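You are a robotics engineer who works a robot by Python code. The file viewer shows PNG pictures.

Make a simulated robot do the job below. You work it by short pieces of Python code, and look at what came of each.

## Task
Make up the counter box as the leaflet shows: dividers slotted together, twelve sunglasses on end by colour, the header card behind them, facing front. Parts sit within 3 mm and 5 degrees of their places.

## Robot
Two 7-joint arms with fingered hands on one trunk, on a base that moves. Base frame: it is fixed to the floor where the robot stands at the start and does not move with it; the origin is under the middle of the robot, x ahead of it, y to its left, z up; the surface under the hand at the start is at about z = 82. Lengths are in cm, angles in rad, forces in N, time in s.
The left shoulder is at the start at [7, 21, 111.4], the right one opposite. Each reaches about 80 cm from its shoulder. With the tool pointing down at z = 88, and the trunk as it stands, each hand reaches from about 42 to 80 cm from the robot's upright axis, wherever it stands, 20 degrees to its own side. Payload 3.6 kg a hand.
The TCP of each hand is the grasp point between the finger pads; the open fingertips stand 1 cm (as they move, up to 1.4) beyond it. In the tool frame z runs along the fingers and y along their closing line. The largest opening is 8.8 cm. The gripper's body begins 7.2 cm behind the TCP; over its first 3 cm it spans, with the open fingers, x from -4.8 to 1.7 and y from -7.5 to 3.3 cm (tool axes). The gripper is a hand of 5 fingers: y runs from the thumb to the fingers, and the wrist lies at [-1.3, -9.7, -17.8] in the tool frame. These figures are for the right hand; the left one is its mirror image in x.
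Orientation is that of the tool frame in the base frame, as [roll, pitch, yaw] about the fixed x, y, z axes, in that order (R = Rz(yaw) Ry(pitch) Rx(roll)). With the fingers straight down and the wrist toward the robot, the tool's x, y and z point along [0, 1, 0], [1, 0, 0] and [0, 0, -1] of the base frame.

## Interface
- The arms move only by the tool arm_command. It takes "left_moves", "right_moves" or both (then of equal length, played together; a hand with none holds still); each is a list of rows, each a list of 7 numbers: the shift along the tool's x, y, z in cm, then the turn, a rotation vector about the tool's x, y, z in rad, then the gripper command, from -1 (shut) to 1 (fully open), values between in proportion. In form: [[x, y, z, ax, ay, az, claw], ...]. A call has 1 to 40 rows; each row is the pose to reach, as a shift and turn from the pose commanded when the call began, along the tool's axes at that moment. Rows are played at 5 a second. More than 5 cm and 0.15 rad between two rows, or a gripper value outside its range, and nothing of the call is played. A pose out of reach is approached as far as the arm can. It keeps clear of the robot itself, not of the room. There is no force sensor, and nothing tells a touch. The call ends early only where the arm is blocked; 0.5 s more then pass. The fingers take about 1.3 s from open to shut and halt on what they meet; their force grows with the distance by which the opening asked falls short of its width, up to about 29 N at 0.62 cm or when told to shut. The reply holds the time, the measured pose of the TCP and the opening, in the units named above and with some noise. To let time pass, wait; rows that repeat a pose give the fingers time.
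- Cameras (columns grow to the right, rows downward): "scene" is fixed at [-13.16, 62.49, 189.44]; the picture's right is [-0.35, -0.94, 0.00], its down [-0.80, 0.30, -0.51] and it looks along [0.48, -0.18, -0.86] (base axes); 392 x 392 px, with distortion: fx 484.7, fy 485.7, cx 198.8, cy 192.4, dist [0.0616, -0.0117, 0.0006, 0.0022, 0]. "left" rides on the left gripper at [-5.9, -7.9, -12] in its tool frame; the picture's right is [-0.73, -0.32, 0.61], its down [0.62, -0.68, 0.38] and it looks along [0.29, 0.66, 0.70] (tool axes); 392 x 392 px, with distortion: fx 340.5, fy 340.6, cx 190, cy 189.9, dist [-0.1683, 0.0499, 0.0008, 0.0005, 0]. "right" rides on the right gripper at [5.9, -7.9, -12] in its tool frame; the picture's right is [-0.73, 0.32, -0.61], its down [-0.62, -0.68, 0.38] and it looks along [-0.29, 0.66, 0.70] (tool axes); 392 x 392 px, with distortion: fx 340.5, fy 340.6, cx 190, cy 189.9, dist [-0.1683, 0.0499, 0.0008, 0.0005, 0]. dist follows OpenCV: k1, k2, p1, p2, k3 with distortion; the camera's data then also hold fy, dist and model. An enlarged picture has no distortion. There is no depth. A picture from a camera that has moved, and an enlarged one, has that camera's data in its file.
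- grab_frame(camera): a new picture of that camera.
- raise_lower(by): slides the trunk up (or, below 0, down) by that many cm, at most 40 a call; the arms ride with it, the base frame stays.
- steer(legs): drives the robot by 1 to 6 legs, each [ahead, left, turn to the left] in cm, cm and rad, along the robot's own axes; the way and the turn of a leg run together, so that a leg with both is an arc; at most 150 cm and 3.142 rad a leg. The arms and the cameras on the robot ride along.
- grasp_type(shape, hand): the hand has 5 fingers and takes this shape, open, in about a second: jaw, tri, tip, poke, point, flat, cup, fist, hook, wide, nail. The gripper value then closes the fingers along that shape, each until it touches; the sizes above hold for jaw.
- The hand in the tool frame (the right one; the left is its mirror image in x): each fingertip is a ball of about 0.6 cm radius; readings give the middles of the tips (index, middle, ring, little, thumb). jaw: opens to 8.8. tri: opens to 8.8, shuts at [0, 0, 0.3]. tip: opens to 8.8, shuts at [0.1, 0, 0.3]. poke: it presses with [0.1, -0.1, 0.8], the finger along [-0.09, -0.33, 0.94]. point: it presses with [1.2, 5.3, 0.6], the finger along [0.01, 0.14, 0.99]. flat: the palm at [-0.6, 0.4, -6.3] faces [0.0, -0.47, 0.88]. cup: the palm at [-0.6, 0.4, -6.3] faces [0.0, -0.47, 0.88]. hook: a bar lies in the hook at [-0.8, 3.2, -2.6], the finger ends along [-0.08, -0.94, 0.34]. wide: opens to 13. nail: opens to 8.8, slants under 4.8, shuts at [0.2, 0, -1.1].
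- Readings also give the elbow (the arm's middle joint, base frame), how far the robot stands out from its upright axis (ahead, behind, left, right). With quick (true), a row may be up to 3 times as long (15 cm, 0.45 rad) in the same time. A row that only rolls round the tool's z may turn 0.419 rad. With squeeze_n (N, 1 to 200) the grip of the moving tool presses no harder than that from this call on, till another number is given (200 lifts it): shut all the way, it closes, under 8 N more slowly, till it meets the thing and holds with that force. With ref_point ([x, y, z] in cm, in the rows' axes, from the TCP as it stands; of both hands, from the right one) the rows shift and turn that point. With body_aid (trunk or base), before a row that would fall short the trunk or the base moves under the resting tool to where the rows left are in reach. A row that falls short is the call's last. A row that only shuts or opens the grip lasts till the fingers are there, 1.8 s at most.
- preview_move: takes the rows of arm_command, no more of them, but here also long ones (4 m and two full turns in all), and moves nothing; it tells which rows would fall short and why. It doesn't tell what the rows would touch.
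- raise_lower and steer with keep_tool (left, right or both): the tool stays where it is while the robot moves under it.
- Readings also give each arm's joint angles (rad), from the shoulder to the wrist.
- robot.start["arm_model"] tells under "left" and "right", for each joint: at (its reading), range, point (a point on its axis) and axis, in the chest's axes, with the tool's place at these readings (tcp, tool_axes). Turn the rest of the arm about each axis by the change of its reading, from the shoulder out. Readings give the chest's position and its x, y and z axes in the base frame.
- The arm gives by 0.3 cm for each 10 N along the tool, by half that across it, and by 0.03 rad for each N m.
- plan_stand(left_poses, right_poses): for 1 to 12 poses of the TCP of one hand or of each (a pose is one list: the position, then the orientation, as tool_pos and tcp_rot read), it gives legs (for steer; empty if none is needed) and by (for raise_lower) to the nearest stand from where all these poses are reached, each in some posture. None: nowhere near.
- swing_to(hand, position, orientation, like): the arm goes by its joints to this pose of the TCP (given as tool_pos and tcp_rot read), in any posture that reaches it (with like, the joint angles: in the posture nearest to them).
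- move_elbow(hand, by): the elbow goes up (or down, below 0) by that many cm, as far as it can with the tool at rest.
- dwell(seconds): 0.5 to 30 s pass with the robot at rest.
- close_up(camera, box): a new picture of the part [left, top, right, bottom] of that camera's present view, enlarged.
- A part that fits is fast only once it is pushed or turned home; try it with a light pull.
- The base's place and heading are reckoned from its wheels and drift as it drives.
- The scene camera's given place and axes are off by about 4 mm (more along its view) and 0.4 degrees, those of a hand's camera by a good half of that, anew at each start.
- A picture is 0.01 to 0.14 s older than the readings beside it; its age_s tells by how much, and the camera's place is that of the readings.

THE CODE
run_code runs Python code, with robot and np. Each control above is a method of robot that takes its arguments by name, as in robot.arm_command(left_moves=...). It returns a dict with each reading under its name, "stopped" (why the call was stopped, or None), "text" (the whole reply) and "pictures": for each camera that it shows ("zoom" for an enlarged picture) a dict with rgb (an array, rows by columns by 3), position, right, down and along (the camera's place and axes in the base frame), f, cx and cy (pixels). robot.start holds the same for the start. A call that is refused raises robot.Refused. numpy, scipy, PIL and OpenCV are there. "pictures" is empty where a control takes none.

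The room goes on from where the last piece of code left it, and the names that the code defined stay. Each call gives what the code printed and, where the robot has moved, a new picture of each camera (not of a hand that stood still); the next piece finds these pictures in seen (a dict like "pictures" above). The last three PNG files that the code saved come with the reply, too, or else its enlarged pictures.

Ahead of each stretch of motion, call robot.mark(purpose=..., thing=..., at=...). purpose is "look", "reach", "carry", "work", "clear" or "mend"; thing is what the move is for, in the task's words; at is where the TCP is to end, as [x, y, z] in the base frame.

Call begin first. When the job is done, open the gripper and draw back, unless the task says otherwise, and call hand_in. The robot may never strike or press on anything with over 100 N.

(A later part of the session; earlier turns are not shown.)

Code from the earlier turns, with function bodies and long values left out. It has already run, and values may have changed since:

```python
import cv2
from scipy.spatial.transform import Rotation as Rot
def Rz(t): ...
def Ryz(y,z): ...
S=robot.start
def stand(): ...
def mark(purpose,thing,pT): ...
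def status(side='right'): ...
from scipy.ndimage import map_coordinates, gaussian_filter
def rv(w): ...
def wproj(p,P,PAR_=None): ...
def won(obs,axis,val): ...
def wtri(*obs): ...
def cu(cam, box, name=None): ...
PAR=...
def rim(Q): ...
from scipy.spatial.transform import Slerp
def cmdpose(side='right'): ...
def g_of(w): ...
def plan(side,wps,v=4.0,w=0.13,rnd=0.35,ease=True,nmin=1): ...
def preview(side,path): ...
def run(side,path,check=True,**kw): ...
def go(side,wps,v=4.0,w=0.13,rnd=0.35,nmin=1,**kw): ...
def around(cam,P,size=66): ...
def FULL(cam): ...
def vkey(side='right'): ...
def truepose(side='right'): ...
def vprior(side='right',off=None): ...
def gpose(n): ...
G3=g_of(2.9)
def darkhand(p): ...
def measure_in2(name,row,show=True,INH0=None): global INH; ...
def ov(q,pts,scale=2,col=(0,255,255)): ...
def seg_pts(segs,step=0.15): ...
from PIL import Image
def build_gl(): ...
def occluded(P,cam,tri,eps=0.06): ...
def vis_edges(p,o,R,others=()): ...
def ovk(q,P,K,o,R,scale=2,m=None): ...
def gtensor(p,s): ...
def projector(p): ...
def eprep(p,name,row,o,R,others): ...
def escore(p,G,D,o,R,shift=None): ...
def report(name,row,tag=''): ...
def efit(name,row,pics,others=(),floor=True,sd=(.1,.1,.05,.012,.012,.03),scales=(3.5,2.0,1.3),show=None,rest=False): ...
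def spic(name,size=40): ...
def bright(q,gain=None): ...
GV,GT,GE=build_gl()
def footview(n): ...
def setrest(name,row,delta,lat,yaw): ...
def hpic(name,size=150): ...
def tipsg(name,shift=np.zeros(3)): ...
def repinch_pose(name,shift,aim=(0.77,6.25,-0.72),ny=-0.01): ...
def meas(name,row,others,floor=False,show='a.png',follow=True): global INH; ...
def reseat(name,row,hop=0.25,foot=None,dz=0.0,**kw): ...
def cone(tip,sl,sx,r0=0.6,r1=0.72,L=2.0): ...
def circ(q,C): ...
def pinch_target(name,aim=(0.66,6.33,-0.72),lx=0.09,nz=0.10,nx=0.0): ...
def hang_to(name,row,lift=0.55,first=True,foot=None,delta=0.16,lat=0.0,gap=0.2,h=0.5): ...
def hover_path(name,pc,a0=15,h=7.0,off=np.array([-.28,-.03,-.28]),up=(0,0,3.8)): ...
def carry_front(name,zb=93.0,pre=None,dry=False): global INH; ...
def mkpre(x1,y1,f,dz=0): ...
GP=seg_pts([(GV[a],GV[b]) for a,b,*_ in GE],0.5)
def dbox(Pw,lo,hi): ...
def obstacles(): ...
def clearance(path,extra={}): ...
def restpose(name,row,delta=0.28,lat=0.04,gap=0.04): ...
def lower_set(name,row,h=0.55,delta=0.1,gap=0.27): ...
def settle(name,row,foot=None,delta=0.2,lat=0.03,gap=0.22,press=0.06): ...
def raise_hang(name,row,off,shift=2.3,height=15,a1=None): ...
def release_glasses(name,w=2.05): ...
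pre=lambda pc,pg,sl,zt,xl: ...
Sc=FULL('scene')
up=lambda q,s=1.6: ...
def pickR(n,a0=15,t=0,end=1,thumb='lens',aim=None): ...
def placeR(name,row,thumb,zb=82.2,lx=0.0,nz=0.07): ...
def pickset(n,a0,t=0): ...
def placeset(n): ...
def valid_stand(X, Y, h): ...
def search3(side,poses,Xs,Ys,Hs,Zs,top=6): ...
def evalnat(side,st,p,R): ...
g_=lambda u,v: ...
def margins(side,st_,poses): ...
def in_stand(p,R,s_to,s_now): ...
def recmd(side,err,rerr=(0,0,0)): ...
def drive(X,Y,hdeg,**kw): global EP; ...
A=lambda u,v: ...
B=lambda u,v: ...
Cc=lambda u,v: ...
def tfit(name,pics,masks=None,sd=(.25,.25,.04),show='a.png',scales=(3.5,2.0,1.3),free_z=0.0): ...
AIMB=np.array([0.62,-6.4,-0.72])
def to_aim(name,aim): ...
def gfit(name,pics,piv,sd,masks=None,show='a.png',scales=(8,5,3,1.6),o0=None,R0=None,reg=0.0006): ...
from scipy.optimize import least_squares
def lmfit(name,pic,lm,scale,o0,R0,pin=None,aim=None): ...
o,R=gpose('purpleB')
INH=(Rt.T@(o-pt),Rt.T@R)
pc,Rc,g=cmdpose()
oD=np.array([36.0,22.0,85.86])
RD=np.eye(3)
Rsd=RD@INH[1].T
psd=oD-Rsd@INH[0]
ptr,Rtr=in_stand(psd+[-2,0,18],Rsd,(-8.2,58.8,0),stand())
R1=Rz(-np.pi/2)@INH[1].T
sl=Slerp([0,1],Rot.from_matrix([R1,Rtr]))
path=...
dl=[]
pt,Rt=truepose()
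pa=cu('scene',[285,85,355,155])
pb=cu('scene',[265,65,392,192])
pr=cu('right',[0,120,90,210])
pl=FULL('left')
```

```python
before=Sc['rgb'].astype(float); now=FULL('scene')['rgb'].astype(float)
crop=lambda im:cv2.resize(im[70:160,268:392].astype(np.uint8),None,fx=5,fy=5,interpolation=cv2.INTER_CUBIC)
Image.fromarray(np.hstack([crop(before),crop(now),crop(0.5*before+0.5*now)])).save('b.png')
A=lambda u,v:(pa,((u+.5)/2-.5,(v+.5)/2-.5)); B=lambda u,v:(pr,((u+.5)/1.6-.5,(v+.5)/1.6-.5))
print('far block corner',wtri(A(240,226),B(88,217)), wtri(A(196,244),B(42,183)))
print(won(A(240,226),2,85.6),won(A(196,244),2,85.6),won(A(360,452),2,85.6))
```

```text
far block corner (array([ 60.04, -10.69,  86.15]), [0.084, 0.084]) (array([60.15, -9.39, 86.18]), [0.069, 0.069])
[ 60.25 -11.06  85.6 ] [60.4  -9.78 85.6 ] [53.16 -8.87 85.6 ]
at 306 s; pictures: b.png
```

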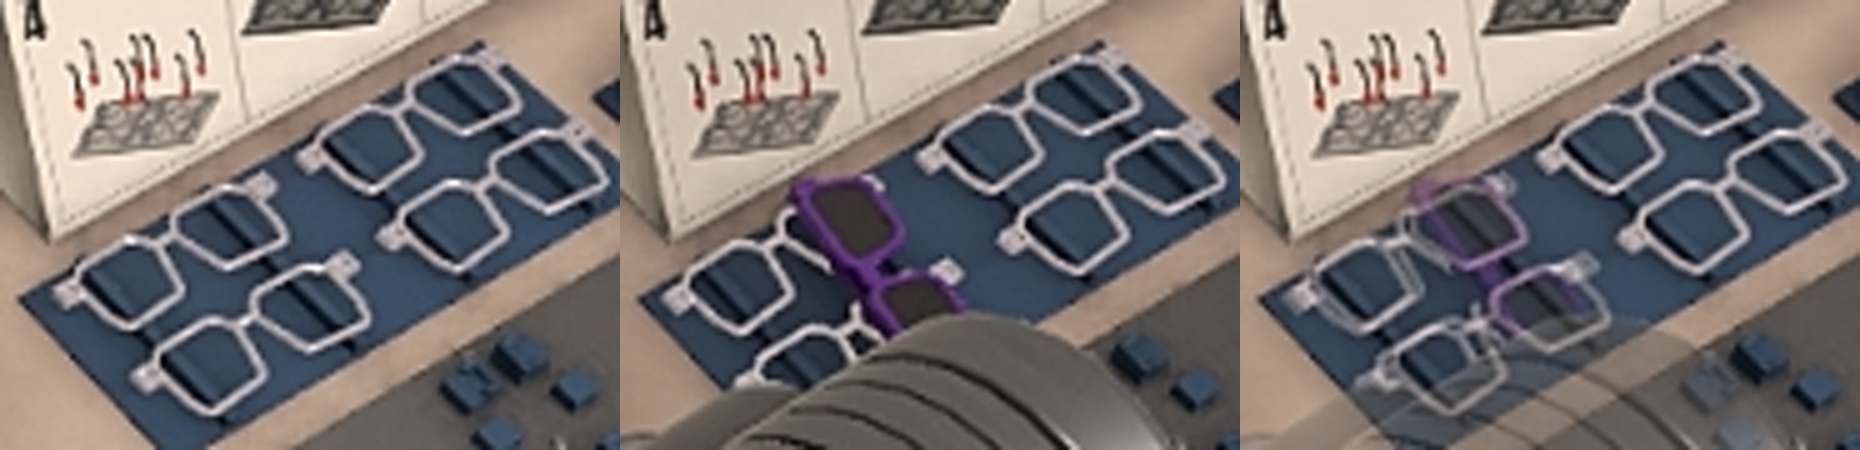

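```python
R0=np.c_[[0,0,-1.],[-1,0,0],[0,1,0]]; R0=Rz(-0.12)@R0; o0=np.array([60.15,-9.39,86.15])-R0@[0,-6.97,0]
pa=cu('scene',[285,85,355,155]); rm=np.ones((392,392),np.uint8); cv2.fillConvexPoly(rm,np.array([[140,340],[215,282],[290,262],[391,285],[391,391],[140,391]]),0)
gfit('purpleB',[pa,pr],[0,-6.5,-0.7],[.15,.15,.15,.08,.05,.06],masks=[rm>0,None],o0=o0,R0=R0,scales=(5,3,2,1.3))
o,R=gpose('purpleB'); print('near pinch',o+R@[1.1,6.6,-0.71],'up',R[:,2]); W=GV@R.T+o; print(W.min(0),W.max(0))
print('white frame z',wtri((pa,(372/2,243/2)),B(245,417)))
```

```text
purpleB [53.34 -8.63 85.47] normal [ 0.12 -0.04 -0.99] long [-0.99  0.09 -0.12] score 0.52
near pinch [46.87 -8.82 83.61] up [ 0.09  1.   -0.03]
[ 46.32 -13.25  82.97] [60.37 -8.04 86.34]
white frame z (array([ 59.14, -14.73,  83.89]), [0.177, 0.177])
at 306 s; pictures: a.png
```

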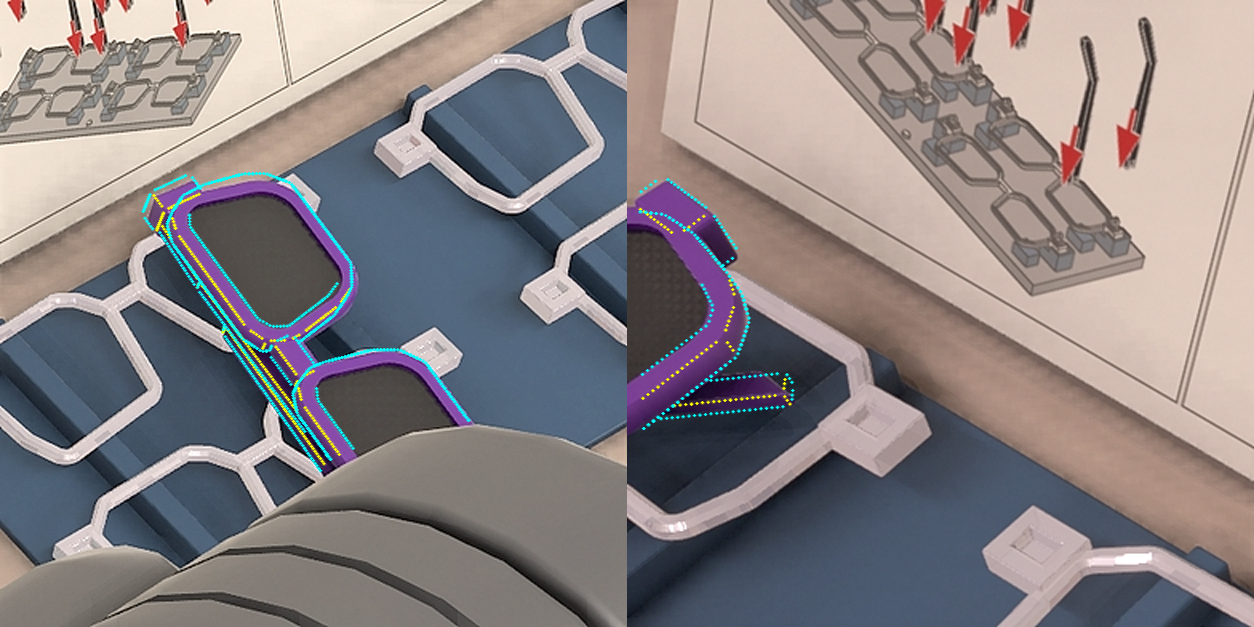

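```python
AIMZ=np.array([1.08,6.58,-0.71])
def pickZ(a0=40):
    o,R=gpose('purpleB'); y=R[:,2]*[1,1,0]; y/=np.linalg.norm(y); f=np.cross(y,[0,0,1.]); z=f*np.sin(np.radians(a0))-np.array([0,0,1.])*np.cos(np.radians(a0))
    Rt=Ryz(y,z); return o+R@AIMZ-Rt@np.array([0.03,0,0.3]),Rt
pZ,RZ=pickZ(); ph=pZ-RZ[:,2]*7.5+[0,0,0.5]; pc,Rc,g=cmdpose(); sl=Slerp([0,1],Rot.from_matrix([Rc,RZ])); print(pZ,ph,RZ.round(2))
s_=stand(); margins('right',(s_[0],s_[1],np.degrees(s_[2]),s_[3]),[(pc,Rc),(ph,RZ),(pZ,RZ),(pZ+[10,0,15],Ryz([0,1,0],[0,0,-1]))])
path=plan('right',[(np.array([45,-20,98.5]),sl(0.65).as_matrix(),G3),(ph,RZ,G3)],v=[4,3],w=0.14); path=[(a,b,G3) for a,b,_ in path]
print(preview('right',path+[(pZ,RZ,G3)]),len(path))
print(np.array([np.r_[p[0],p[0]+p[1]@[5.9,-7.9,-12],p[0]+p[1]@[-4.8,0,-5]] for p in path]).round(1))
```

```text
[46.72 -8.8  83.89] [41.92 -8.37 90.13] [[-0.76  0.09  0.64]
 [ 0.07  1.   -0.06]
 [-0.64  0.   -0.77]]
    [(-120, -1.98), (-105, -0.07), (-90, 0.54), (-75, 0.45), (-60, 0.25)] [-0.61  1.31  0.39  1.69  1.89 -0.77 -0.02] [ 17. -55. 125.]
    [(-120, 0.11), (-105, 0.39), (-90, 0.41), (-75, 0.41), (-60, 0.41)] [ 0.84  0.88 -1.81  2.1  -0.31 -0.84  0.56] [ 32. -43. 117.]
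    [(-120, 0.23), (-105, 0.53), (-90, 0.74), (-75, 0.74), (-60, 0.74)] [ 0.72  0.8  -1.68  1.77 -0.38 -0.6   0.59] [ 31. -42. 114.]
    [(-120, 0.35), (-105, 0.68), (-90, 0.55), (-75, 0.38), (-60, 0.21)] [ 1.22  0.77 -1.53  1.4   1.86 -0.86 -0.91] [ 38. -39. 124.]
every row is in reach 15
[[ 51.7 -37.9 103.2  44.7 -40.4 116.8  53.3 -44.4 105.1]
 [ 50.9 -35.9 102.7  43.2 -38.2 115.9  52.8 -42.1 105.1]
 [ 50.1 -33.7 102.1  41.5 -35.8 114.8  52.3 -39.5 105.1]
 [ 49.3 -31.5 101.5  39.9 -33.6 113.7  51.7 -36.9 105.1]
 [ 48.5 -29.3 100.9  38.3 -31.5 112.5  51.1 -34.2 105. ]
 [ 47.6 -27.1 100.3  36.8 -29.5 111.2  50.3 -31.5 105. ]
 [ 46.8 -24.9  99.8  35.4 -27.6 109.9  49.5 -28.8 104.9]
 [ 46.  -22.6  99.2  34.  -25.7 108.6  48.5 -25.9 104.7]
 [ 45.2 -20.4  98.5  32.8 -24.  107.2  47.5 -23.1 104.4]
 [ 44.5 -18.2  97.2  31.8 -22.2 105.2  46.6 -20.3 103.4]
 [ 43.9 -15.9  95.5  31.  -20.5 102.8  45.7 -17.5 102. ]
 [ 43.3 -13.6  93.9  30.3 -18.8 100.6  44.8 -14.7 100.6]
 [ 42.7 -11.3  92.2  29.7 -17.2  98.3  43.7 -11.9  99. ]
 [ 42.1  -9.2  90.7  29.2 -15.7  96.3  42.8  -9.3  97.6]
 [ 41.9  -8.4  90.1  29.  -15.1  95.5  42.4  -8.4  97. ]]
at 306 s; pictures: scene
```

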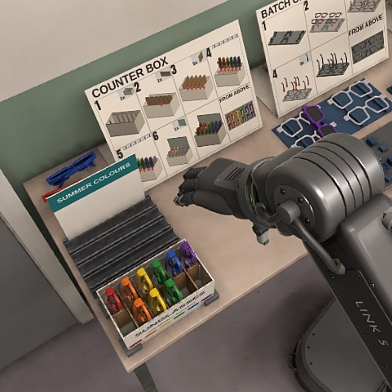

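```python
mark('mend','purple sunglasses',pZ); run('right',path,squeeze_n=9); status()
PAR[vkey()]=vprior(); o,R=gpose('purpleB'); pa=around('right',o+R@[0.5,4.5,-2],130); pb=around('right',o+R@[0.5,-2,-2],130); ps=around('scene',o+R@[0.3,0,-2],80)
Image.fromarray(np.hstack([ovk(bright(q),*[vis_edges(q,o,R)[i] for i in (0,2)],o,R,1.6) for q in (pa,pb,ps)])).save('a.png')
```

```text
t 311.1 rows 15 at [41.83, -8.32, 89.71] err [-0.08, 0.06, -0.42] rot [0.002, -0.003, 0.001] w 2.86 q [-0.0, 0.75, -0.83, 2.11, -0.05, -0.72, -0.26]
t 311.1 right T [41.12 -7.96 89.86] y [0.09, 0.996, 0.002] z [0.642, -0.057, -0.764] w 2.86 q [-0.    0.75 -0.83  2.11 -0.05 -0.72 -0.27] E [ 18. -44. 108.] stand [ -0.32  -7.19   0.25 132.38]
at 311 s; pictures: scene, right, a.png
```

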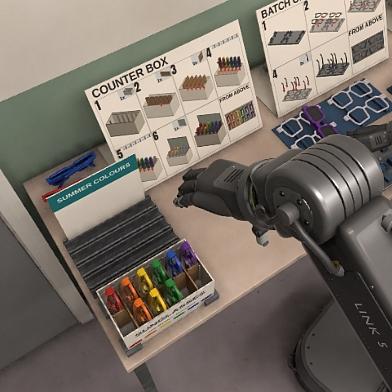

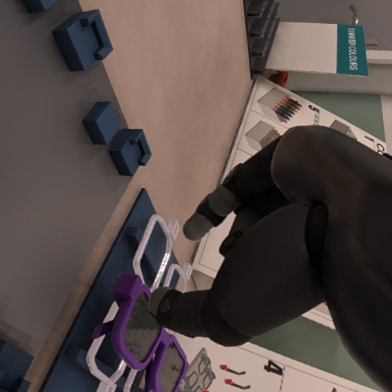

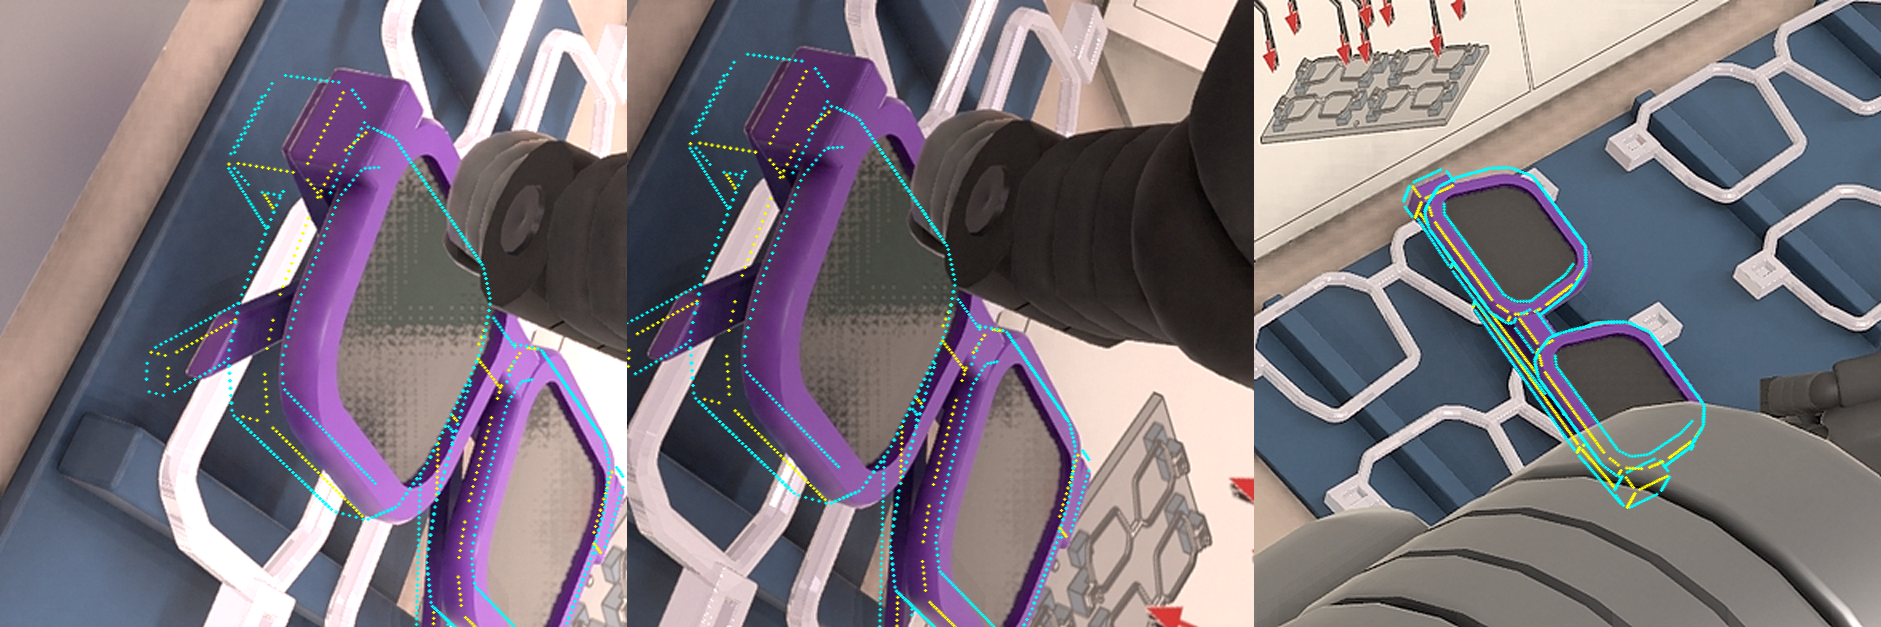

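```python
o,R=gpose('purpleB'); piv=np.array([0,-6.5,-0.7]); R0=rv([0,0.085,0])@R; o0=o+R@piv-R0@piv
gfit('purpleB',[pa,pb,pr],piv,[.1,.1,.1,.06,.03,.03],o0=o0,R0=R0,scales=(7,4,2.5,1.5))
o,R=gpose('purpleB'); print('near pinch',o+R@AIMZ,'up',R[:,2]); tipsg('purpleB')
Image.fromarray(ovk(bright(ps),*[vis_edges(ps,o,R)[i] for i in (0,2)],o,R,1.6)).save('b.png')
```

```text
purpleB [53.34 -8.6  85.98] normal [ 0.05  0.01 -1.  ] long [-0.99  0.11 -0.05] score 0.51
near pinch [46.78 -8.59 84.54] up [0.11 0.99 0.02]
  tips [[-4.25, 11.2, 0.95], [-4.51, 11.16, -3.19]] normal in tool [0.603, 0.017, 0.798] long in tool [0.798, 0.018, -0.603]
at 311 s; pictures: a.png, b.png
```

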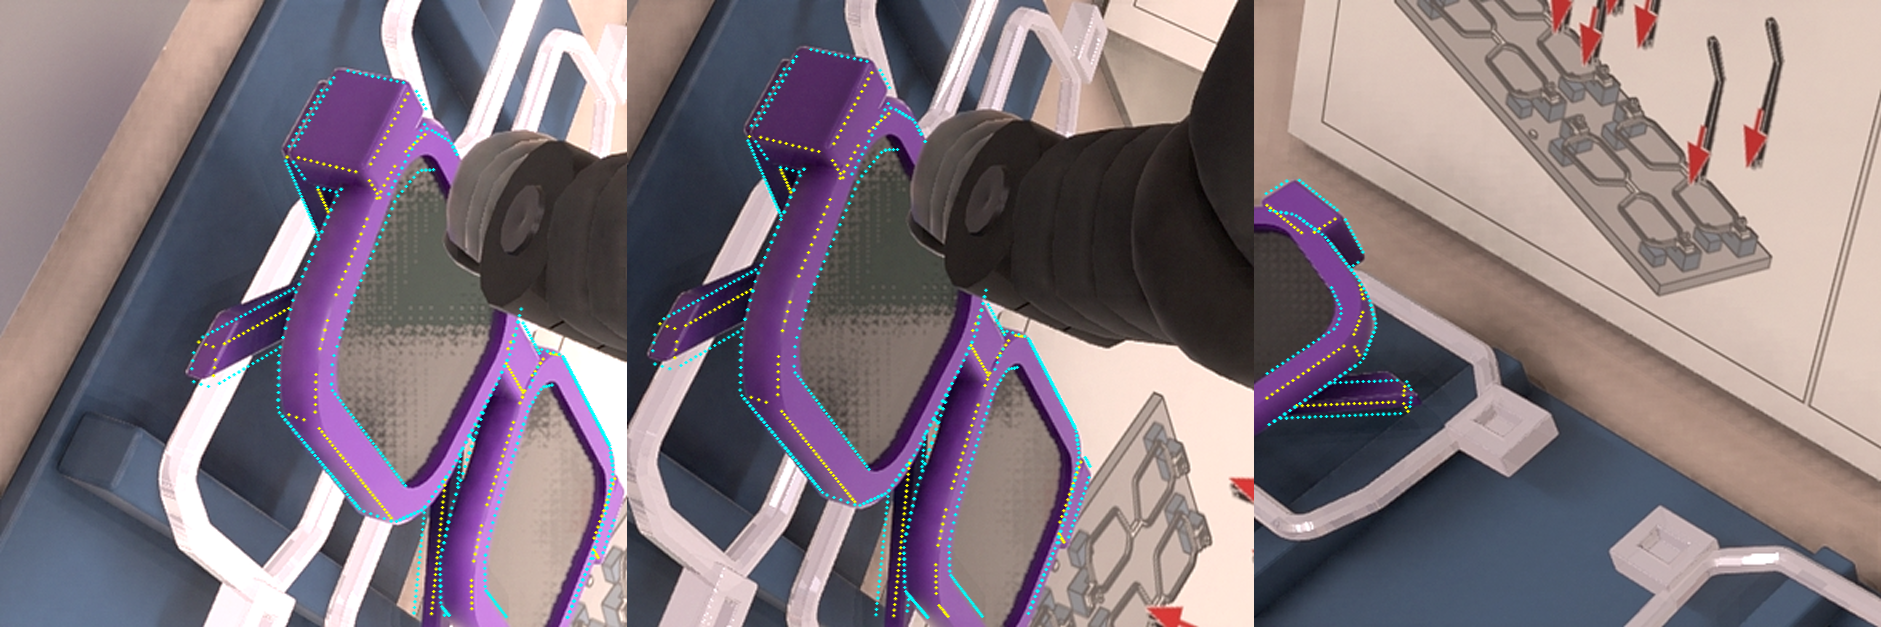

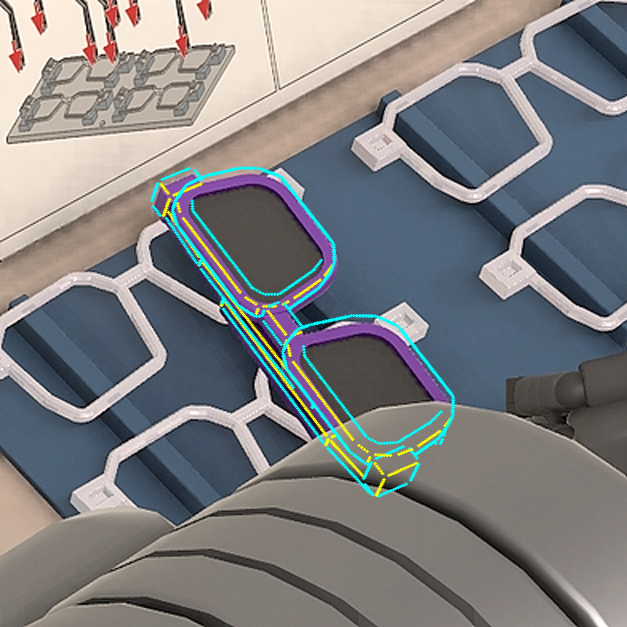

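```python
pa0,pb0=pa,pb
d=to_aim('purpleB',AIMZ+[-0.05,0.03,0]); pc,Rc,g=cmdpose(); R2=pickZ()[1]; print(d)
go('right',[(pc+d*np.array([0.55,0.9,0.55]),R2,None),(pc+d,R2,None)],v=[2,1.2])
PAR[vkey()]=vprior(); o,R=gpose('purpleB'); pa=around('right',o+R@[0.5,5.5,-1.5],150)
gfit('purpleB',[pa,pa0],AIMZ,[.12,.12,.12,.02,.015,.015],scales=(5,2.5,1.5)); tipsg('purpleB')
gfit('purpleB',[pa],AIMZ,[.08,.08,.08,.01,.01,.01],scales=(3,2,1.5),reg=0.002); tipsg('purpleB')
```

```text
[ 4.87 -0.01 -5.15]
t 312.8 rows 7 at [46.79, -8.31, 84.64] err [-0.0, 0.08, -0.33] rot [-0.001, -0.002, 0.0] w 2.86 q [0.1, 0.67, -0.86, 1.83, -0.0, -0.55, -0.29]
  purpleB [53.2  -8.87 86.06] normal [ 0.05  0.02 -1.  ] long [-0.99  0.16 -0.04] score 0.44
  tips [[1.32, 6.57, 1.28], [1.03, 6.38, -2.85]] normal in tool [0.607, 0.025, 0.794] long in tool [0.792, 0.053, -0.608]
  purpleB [53.26 -9.11 86.  ] normal [ 0.03  0.01 -1.  ] long [-0.99  0.16 -0.03] score 0.39
  tips [[1.33, 6.65, 1.48], [1.09, 6.44, -2.66]] normal in tool [0.618, 0.014, 0.786] long in tool [0.784, 0.059, -0.618]
at 313 s; pictures: scene, right, a.png
```

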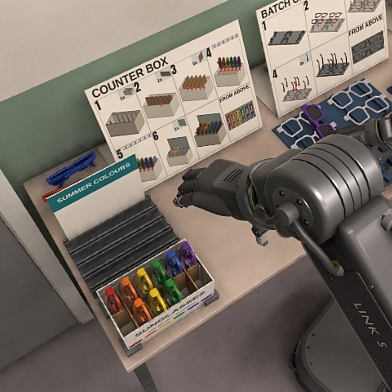

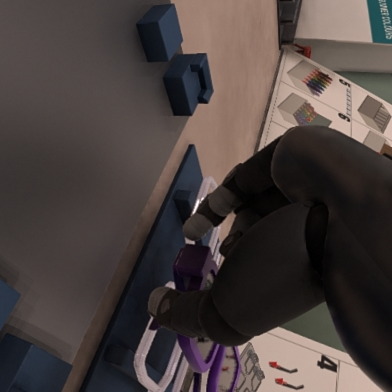

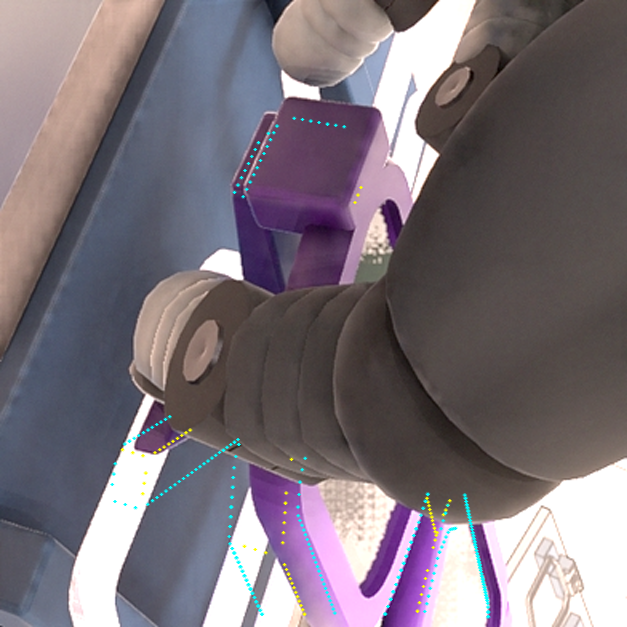

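```python
o1=np.array([53.34,-8.6,85.98]); R1=np.c_[[0.05,0.01,-1],[-0.99,0.11,-0.05],[0.11,0.99,0.02]]; U,_,Vt=np.linalg.svd(R1); R1=U@Vt
PAR['purpleB']=np.r_[o1,Rot.from_matrix(R1).as_rotvec()]; gfit('purpleB',[pa0,pb0,pr],AIMZ,[.1,.1,.1,.02,.02,.02],scales=(2,1.5),show=None); o1,R1=gpose('purpleB')
lm=[((1.21,6.95,-0.02),(287,98)),((0.02,6.95,-0.02),(382,109)),((0.02,6.95,-1.4),(356,205)),((1.21,6.95,-1.4),(246,190)),((1.21,6.23,-1.4),(258,222)),((1.45,6.73,-0.13),(266,113)),((1.45,6.73,-1.33),(235,190)),((1.68,5.68,-3.9),(150,446))]
Pg=np.array([l[0] for l in lm]); uv=(np.array([l[1] for l in lm],float)+.5)/1.6-.5
r=least_squares(lambda x:np.r_[((wproj(pa,Pg@R1.T+o1+x)-uv)/3).ravel(),x/0.15],np.zeros(3)); print(r.x,np.abs(r.fun[:-3]).mean()*3)
PAR['purpleB']=np.r_[o1+r.x,Rot.from_matrix(R1).as_rotvec()]; tg=tipsg('purpleB'); o,R=gpose('purpleB')
pt,Rt=truepose(); tips=np.array(S['right_fingertips'])[[0,4]]@Rt.T+pt
im=ovk(bright(pa),*[vis_edges(pa,o,R)[i] for i in (0,2)],o,R,2); q=dict(pa); q['rgb']=im
Image.fromarray(im).save('a.png')
```

```text
purpleB [53.45 -8.38 85.74] normal [ 0.04  0.02 -1.  ] long [-1.    0.09 -0.03] score 0.50
[-0.    0.22  0.18] 2.0134004341748426
  tips [[1.24, 6.62, 1.03], [0.96, 6.73, -3.11]] normal in tool [0.618, 0.023, 0.786] long in tool [0.786, -0.02, -0.618]
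at 313 s; pictures: a.png
```

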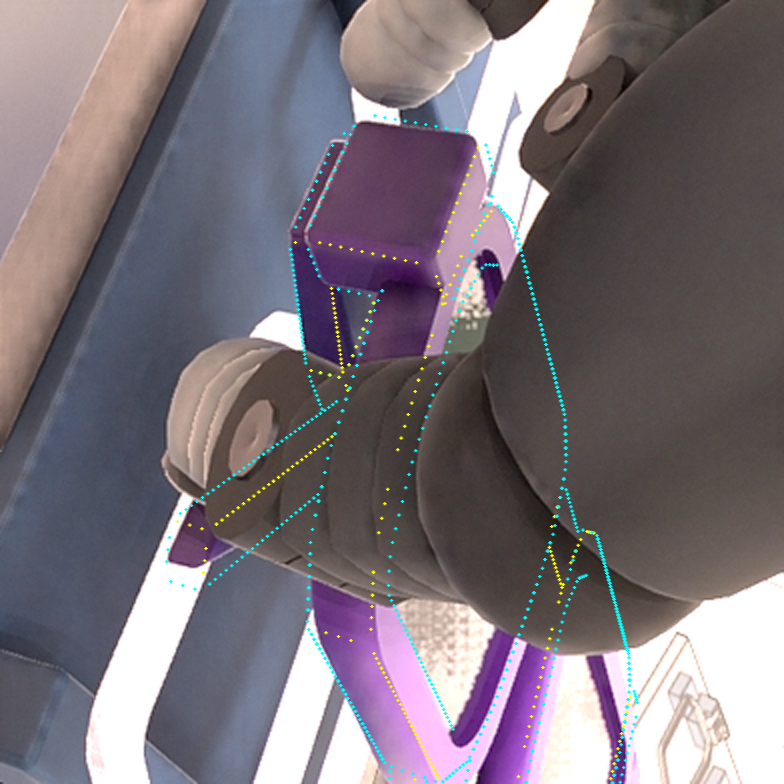

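```python
d=to_aim('purpleB',[1.1,6.48,-0.78]); pc,Rc,g=cmdpose(); print(d)
run('right',[(pc+d,Rc,g),(pc+d,Rc,-1)],squeeze_n=2)
print(S['right_fingertips'])
PAR[vkey()]=vprior(); o,R=gpose('purpleB'); pa=around('right',o+R@[0.5,5.5,-1.5],150); tipsg('purpleB')
Image.fromarray(np.hstack([ovk(bright(pa),*[vis_edges(pa,o,R)[i] for i in (0,2)],o,R,1.6),up(around('scene',o,70))])).save('a.png')
```

```text
[0.22 0.24 0.01]
t 313.9 rows 2 at [46.99, -8.14, 84.73] err [-0.01, 0.01, -0.26] rot [-0.001, -0.002, 0.0] w 0.55 q [0.11, 0.66, -0.86, 1.82, 0.0, -0.56, -0.3]
[[0.13, 0.66, 0.39], [-0.68, -0.3, -3.93], [-2.07, -0.61, -4.74], [-3.15, -0.65, -5.2], [-0.01, -1.19, 0.25]]
  tips [[1.31, 6.49, -0.0], [1.07, 6.5, -1.85]] normal in tool [0.618, 0.023, 0.786] long in tool [0.786, -0.02, -0.618]
at 314 s; pictures: scene, right, a.png
```

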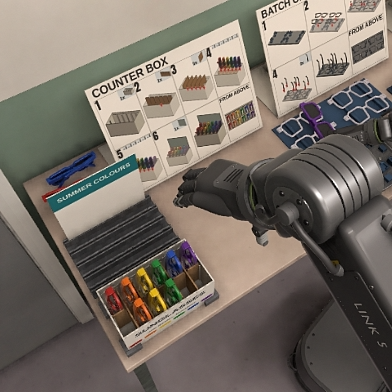

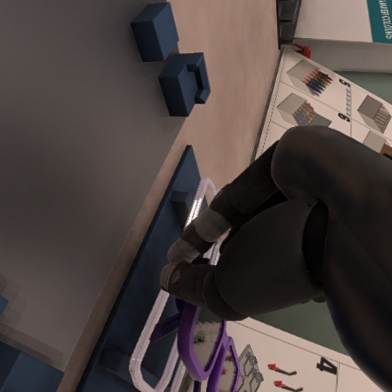

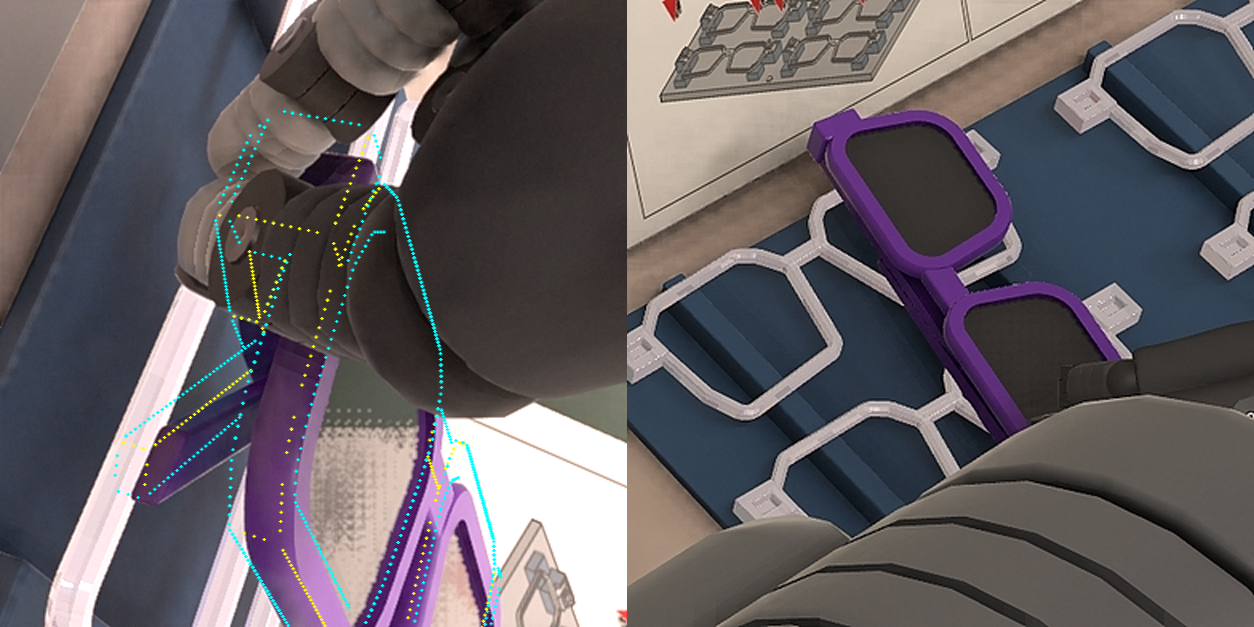

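```python
o,R=gpose('purpleB'); PAR['purpleB'][:3]=o-R[:,1]*0.6; pc,Rc,g=cmdpose(); G56=g_of(5.7)
AIMD=np.array([0.5,4.72,-1.96]); d=to_aim('purpleB',AIMD+[-2.2,1.5,0]); print(d)
run('right',[(pc+[-0.5,0,0.9],Rc,g_of(2.0)),(pc+d*[0,0.4,1],Rc,g_of(4.0)),(pc+d,Rc,G56),(pc+d,Rc,G56)])
def darkhand_(p,thr=0.25):
    im=gaussian_filter(p['rgb'].astype(np.float32),(1.5,1.5,0)); sat=(im.max(2)-im.min(2))/(im.max(2)+6)
    m=((sat<thr)&(im.mean(2)<60)).astype(np.uint8); m=cv2.morphologyEx(m,cv2.MORPH_OPEN,np.ones((25,25),np.uint8)); return cv2.dilate(m,np.ones((7,7),np.uint8))>0
PAR[vkey()]=vprior(); o,R=gpose('purpleB'); pa=around('right',o+R@[0.5,4.5,-2],150); ps=around('scene',o+R@[0.3,0,-2],80)
Image.fromarray(np.hstack([ovk(bright(q),*[vis_edges(q,o,R)[i] for i in (0,2)],o,R,1.6) for q in (pa,ps)])).save('a.png')
```

```text
[ 0.68 -1.16  2.89]
t 315.7 rows 4 at [47.63, -9.22, 87.52] err [-0.06, 0.08, -0.36] rot [-0.001, -0.002, 0.0] w 6.10 q [0.14, 0.74, -0.86, 1.92, 0.08, -0.61, -0.3]
at 316 s; pictures: scene, right, a.png
```

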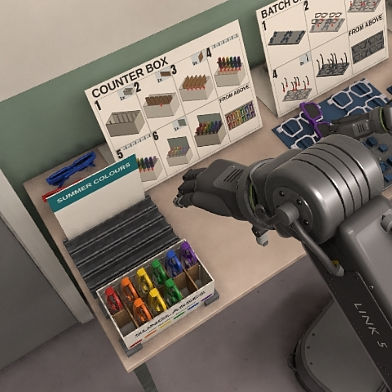

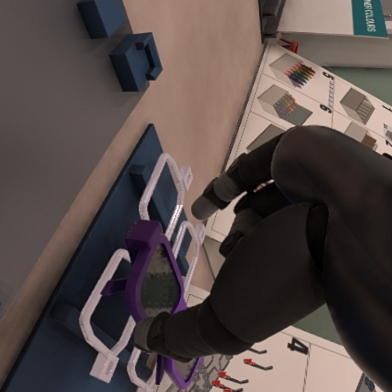

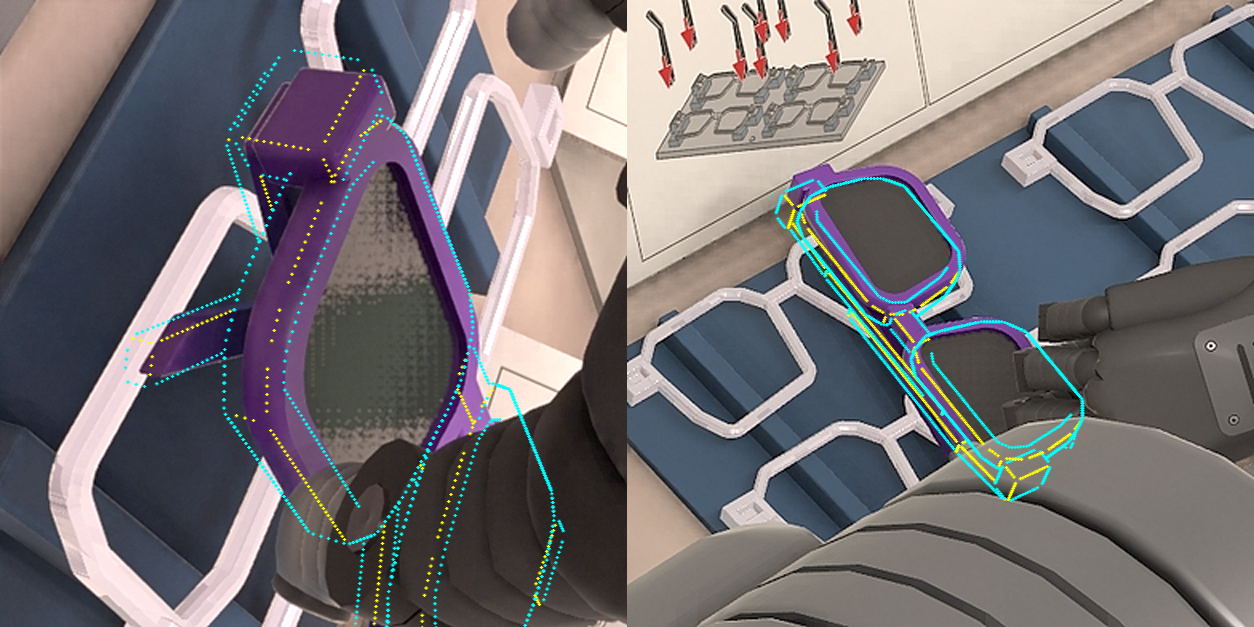

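```python
rm=np.ones((392,392),np.uint8); cv2.fillConvexPoly(rm,np.array([[150,310],[215,268],[280,258],[391,280],[391,391],[150,391]]),0); cv2.rectangle(rm,(228,180),(391,391),0,-1)
o,R=gpose('purpleB'); R0=Rz(-0.06)@R
gfit('purpleB',[ps],[0,0,-2],[.3,.3,.03,.02,.01,.04],masks=[rm>0],o0=o+[0.2,-0.2,0],R0=R0,scales=(6,3,2,1.4),show='b.png')
dh=darkhand; darkhand=darkhand_
mh=np.ones((392,392),np.uint8); cv2.fillPoly(mh,[np.array([[165,310],[200,285],[260,268],[310,255],[335,240],[355,130],[391,110],[391,391],[170,391]])],0)
gfit('purpleB',[pa],[0,5,-2],[.2,.2,.1,.03,.015,.015],masks=[mh>0],scales=(7,4,2.5,1.5),reg=0.001); tipsg('purpleB')
```

```text
purpleB [54.58 -8.34 85.92] normal [ 0.03  0.01 -1.  ] long [-0.98  0.2  -0.03] score 0.59
  purpleB [54.94 -8.56 85.67] normal [ 0.03 -0.01 -1.  ] long [-0.98  0.2  -0.03] score 0.47
  tips [[-1.9, 7.19, 1.13], [-1.95, 6.55, -5.74]] normal in tool [0.623, -0.007, 0.782] long in tool [0.779, 0.096, -0.62]
at 316 s; pictures: b.png, a.png
```

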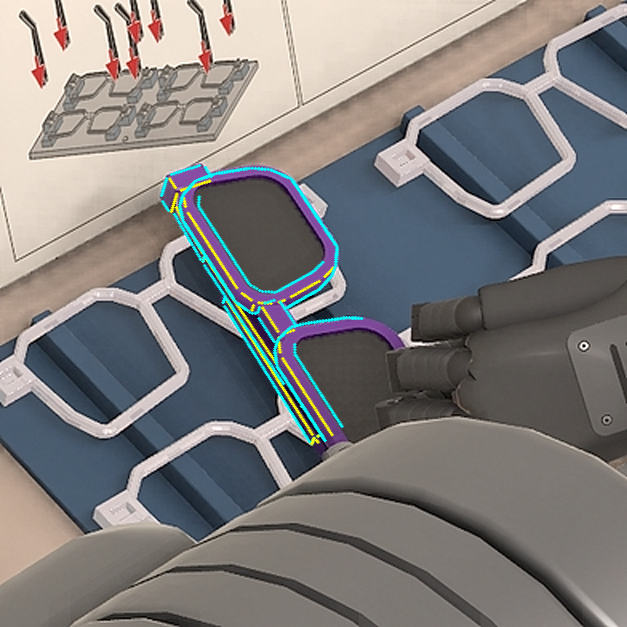

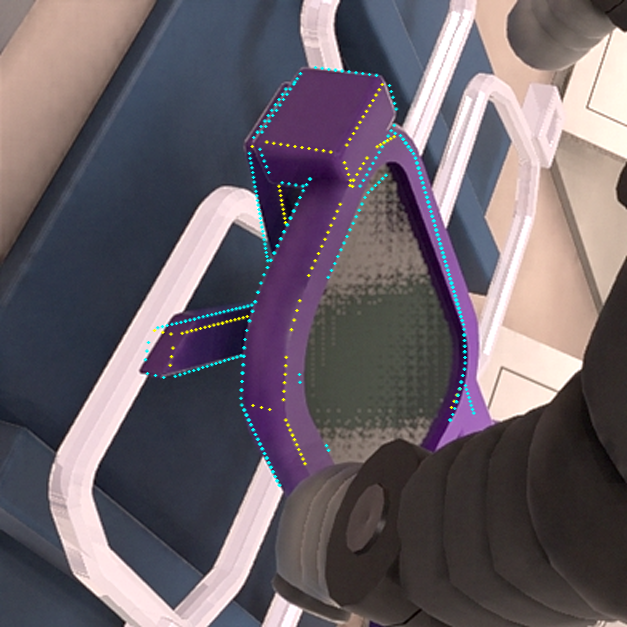

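```python
AIMD=np.array([0.6,4.62,-1.96])
def aimed(name,aim,Rn):
    pt,Rt=truepose(); pc,Rc,_=cmdpose(); mid=np.array(S['right_fingertips'])[[0,4]].mean(0); o,R=gpose(name)
    return pc+(o+R@np.array(aim)-Rn@mid-pt),Rn@Rt.T@Rc
pg,Rg_=aimed('purpleB',AIMD,pickZ(33)[1]); pc,Rc,g=cmdpose(); print(pg-pc)
go('right',[(pc+(pg-pc)*[0.7,1,0.35],Rg_,None),(pg,Rg_,None)],v=[1.3,1.0])
PAR[vkey()]=vprior(); o,R=gpose('purpleB'); pa=around('right',o+R@[0.5,4.5,-2],170); ps=around('scene',o+R@[0.3,2,-2],60); tipsg('purpleB')
pt,Rt=truepose(); tips=np.array(S['right_fingertips'])[[0,4]]@Rt.T+pt
Image.fromarray(np.hstack([ovk(bright(q),*[vis_edges(q,o,R)[i] for i in (0,2)],o,R,1.8) for q in (pa,ps)])).save('a.png')
```

```text
[ 2.37 -0.12 -2.44]
t 317.1 rows 5 at [49.98, -9.34, 85.07] err [-0.08, 0.08, -0.37] rot [-0.004, -0.003, 0.001] w 6.15 q [0.23, 0.68, -0.87, 1.77, 0.22, -0.62, -0.29]
  tips [[0.64, 4.61, 1.49], [0.61, 4.63, -5.55]] normal in tool [0.523, -0.003, 0.853] long in tool [0.853, 0.0, -0.523]
at 317 s; pictures: scene, right, a.png
```

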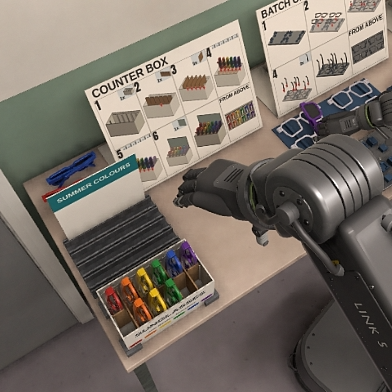

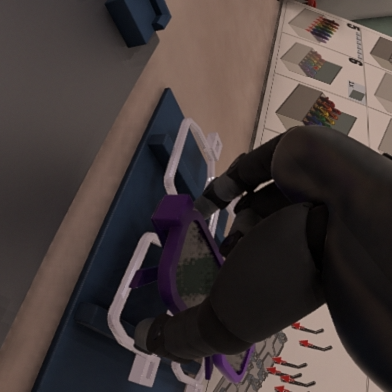

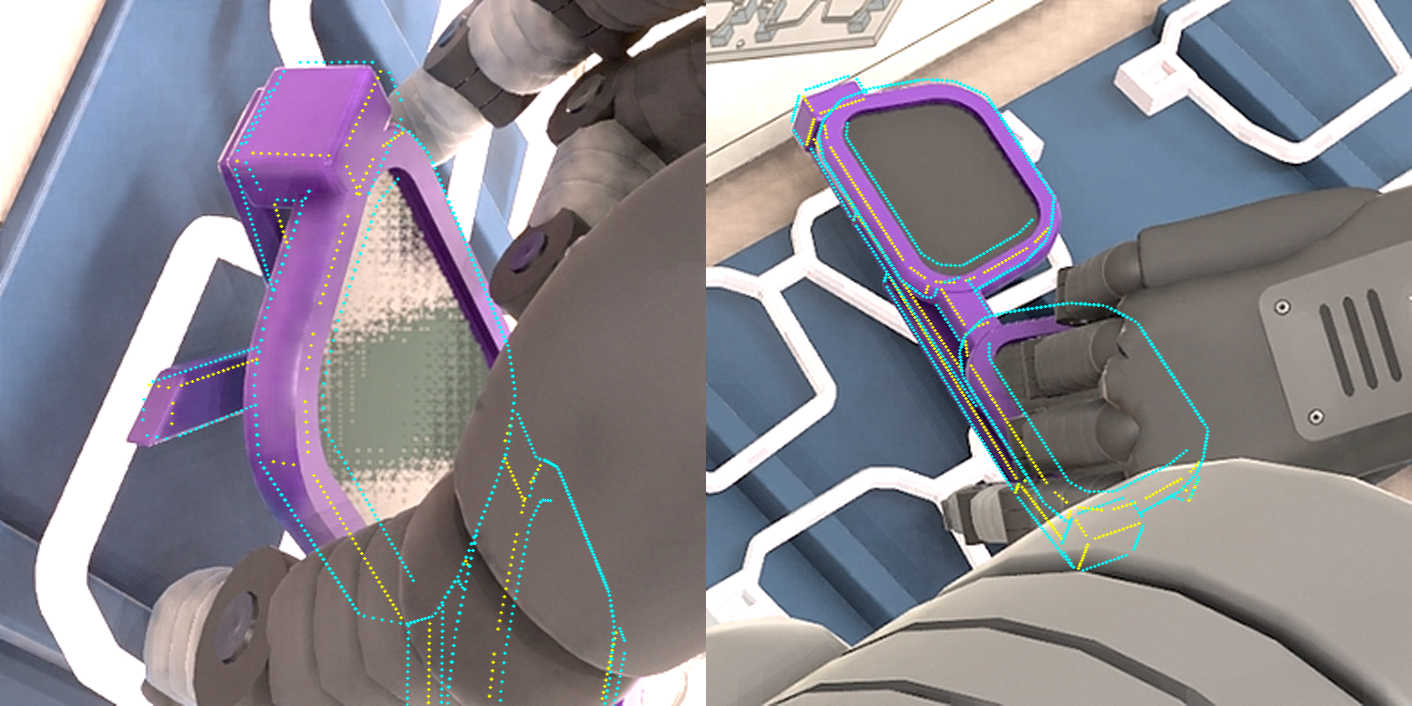

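```python
pc,Rc,g=cmdpose(); p2=pc+[0,0.05,-0.17]
run('right',[(p2,Rc,g),(p2,Rc,-1)],squeeze_n=12); print(S['right_fingertips']); assert S['right_width']>3.3
pt,Rt=truepose(); o,R=gpose('purpleB'); INH=(Rt.T@(o-pt),Rt.T@R)
go('right',[(p2+[0.2,0,3.0],None,None)],v=[1.1])
def follow(name):
    pt,Rt=truepose(); PAR[name]=np.concatenate([pt+Rt@INH[0],Rot.from_matrix(Rt@INH[1]).as_rotvec()])
PAR[vkey()]=vprior(); follow('purpleB'); o,R=gpose('purpleB'); pa=around('right',o+R@[0.5,3.5,-2],190); ps=around('scene',o+R@[0.3,0,-2],80)
Image.fromarray(np.hstack([ovk(bright(q),*[vis_edges(q,o,R)[i] for i in (0,2)],o,R,1.8) for q in (pa,ps)])).save('a.png')
```

```text
t 319.5 rows 2 at [50.08, -9.22, 84.99] err [0.02, 0.16, -0.28] rot [-0.004, -0.003, 0.001] w 3.28 q [0.22, 0.68, -0.87, 1.76, 0.21, -0.62, -0.29]
[[-0.14, 2.16, 0.41], [-0.72, -0.23, -4.5], [-2.09, -0.58, -5.19], [-3.04, -0.64, -5.73], [-0.03, -2.75, 0.28]]
Traceback (most recent call last):
  File "code198", line 2, in <module>
    run('right',[(p2,Rc,g),(p2,Rc,-1)],squeeze_n=12); print(S['right_fingertips']); assert S['right_width']>3.3
                                                                                           ^^^^^^^^^^^^^^^^^^^^
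AssertionError
at 319 s; pictures: scene, right
```

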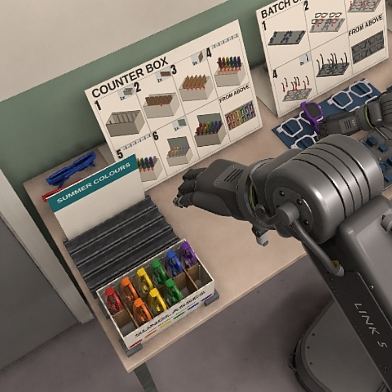

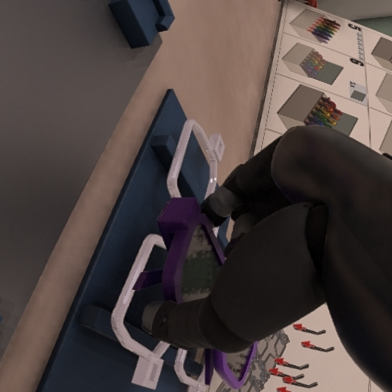

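```python
def follow(name):
    pt,Rt=truepose(); PAR[name]=np.concatenate([pt+Rt@INH[0],Rot.from_matrix(Rt@INH[1]).as_rotvec()])
PAR[vkey()]=vprior(); o,R=gpose('purpleB'); pa=cu('right',[110,180,290,360]); ps=around('scene',o+R@[0.3,0,-2],80)
mh=np.ones((392,392),np.uint8); cv2.fillPoly(mh,[np.array([[60,270],[170,262],[215,250],[240,170],[260,130],[200,80],[205,30],[260,0],[391,0],[391,391],[60,391]])],0)
gfit('purpleB',[pa],[0,5,-2],[.2,.2,.15,.05,.04,.04],masks=[mh>0],scales=(7,4,2.5,1.5),reg=0.001); tipsg('purpleB')
o,R=gpose('purpleB'); Image.fromarray(ovk(ps,*[vis_edges(ps,o,R)[i] for i in (0,2)],o,R,1.6)).save('b.png')
```

```text
purpleB [54.96 -8.54 85.27] normal [-0.02 -0.   -1.  ] long [-0.98  0.18  0.02] score 0.49
  tips [[0.57, 4.45, 0.32], [0.54, 4.7, -4.59]] normal in tool [0.564, -0.003, 0.826] long in tool [0.826, -0.018, -0.564]
at 319 s; pictures: a.png, b.png
```

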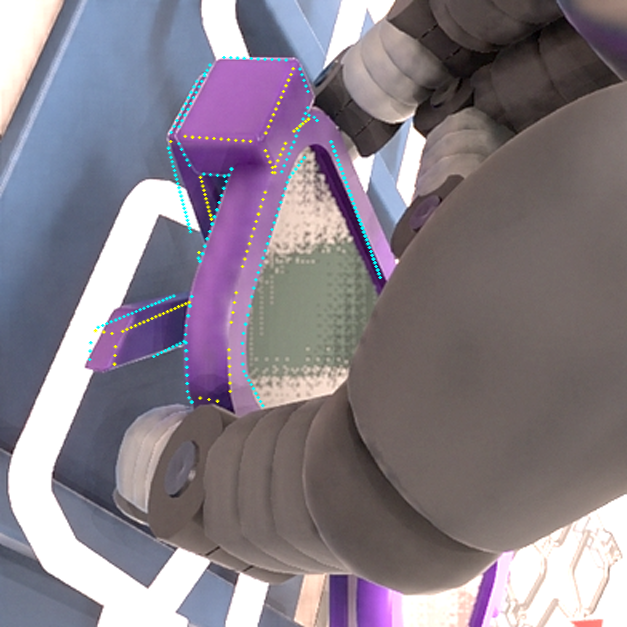

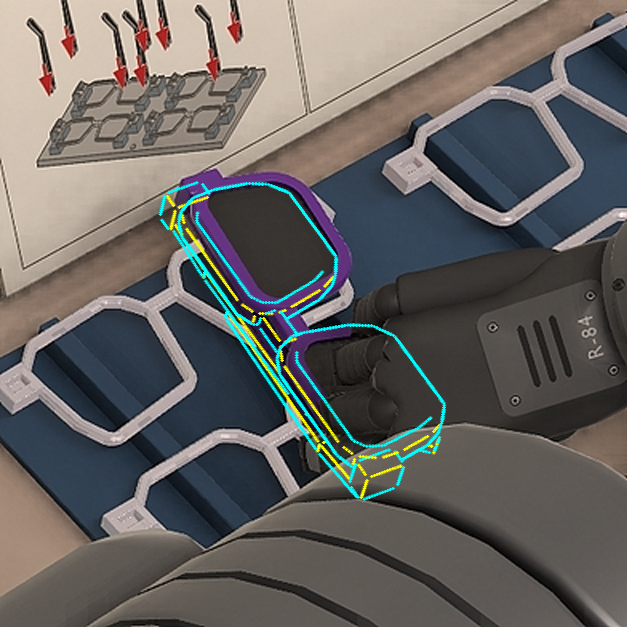

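```python
pt,Rt=truepose(); o,R=gpose('purpleB'); INH=(Rt.T@(o-pt),Rt.T@R); pc,Rc,g=cmdpose()
go('right',[(pc+[0.2,0,3.2],None,None)],v=[1.1]); print(S['right_fingertips'])
PAR[vkey()]=vprior(); follow('purpleB'); o,R=gpose('purpleB'); pa=cu('right',[110,180,290,360]); ps=around('scene',o+R@[0.3,0,-2],80); pw=cu('right',[100,232,260,392])
Image.fromarray(np.hstack([ovk(bright(q),*[vis_edges(q,o,R)[i] for i in (0,2)],o,R,1.6) for q in (pa,pw,ps)])).save('a.png')
```

```text
t 320.9 rows 5 at [50.23, -9.36, 88.02] err [-0.03, 0.02, -0.45] rot [-0.004, -0.003, 0.001] w 3.28 q [0.25, 0.72, -0.86, 1.86, 0.26, -0.7, -0.28]
[[-0.14, 2.16, 0.41], [-0.78, -0.14, -5.0], [-2.16, -0.4, -5.51], [-3.09, -0.48, -6.02], [-0.12, -2.72, 0.19]]
at 321 s; pictures: scene, right, a.png
```

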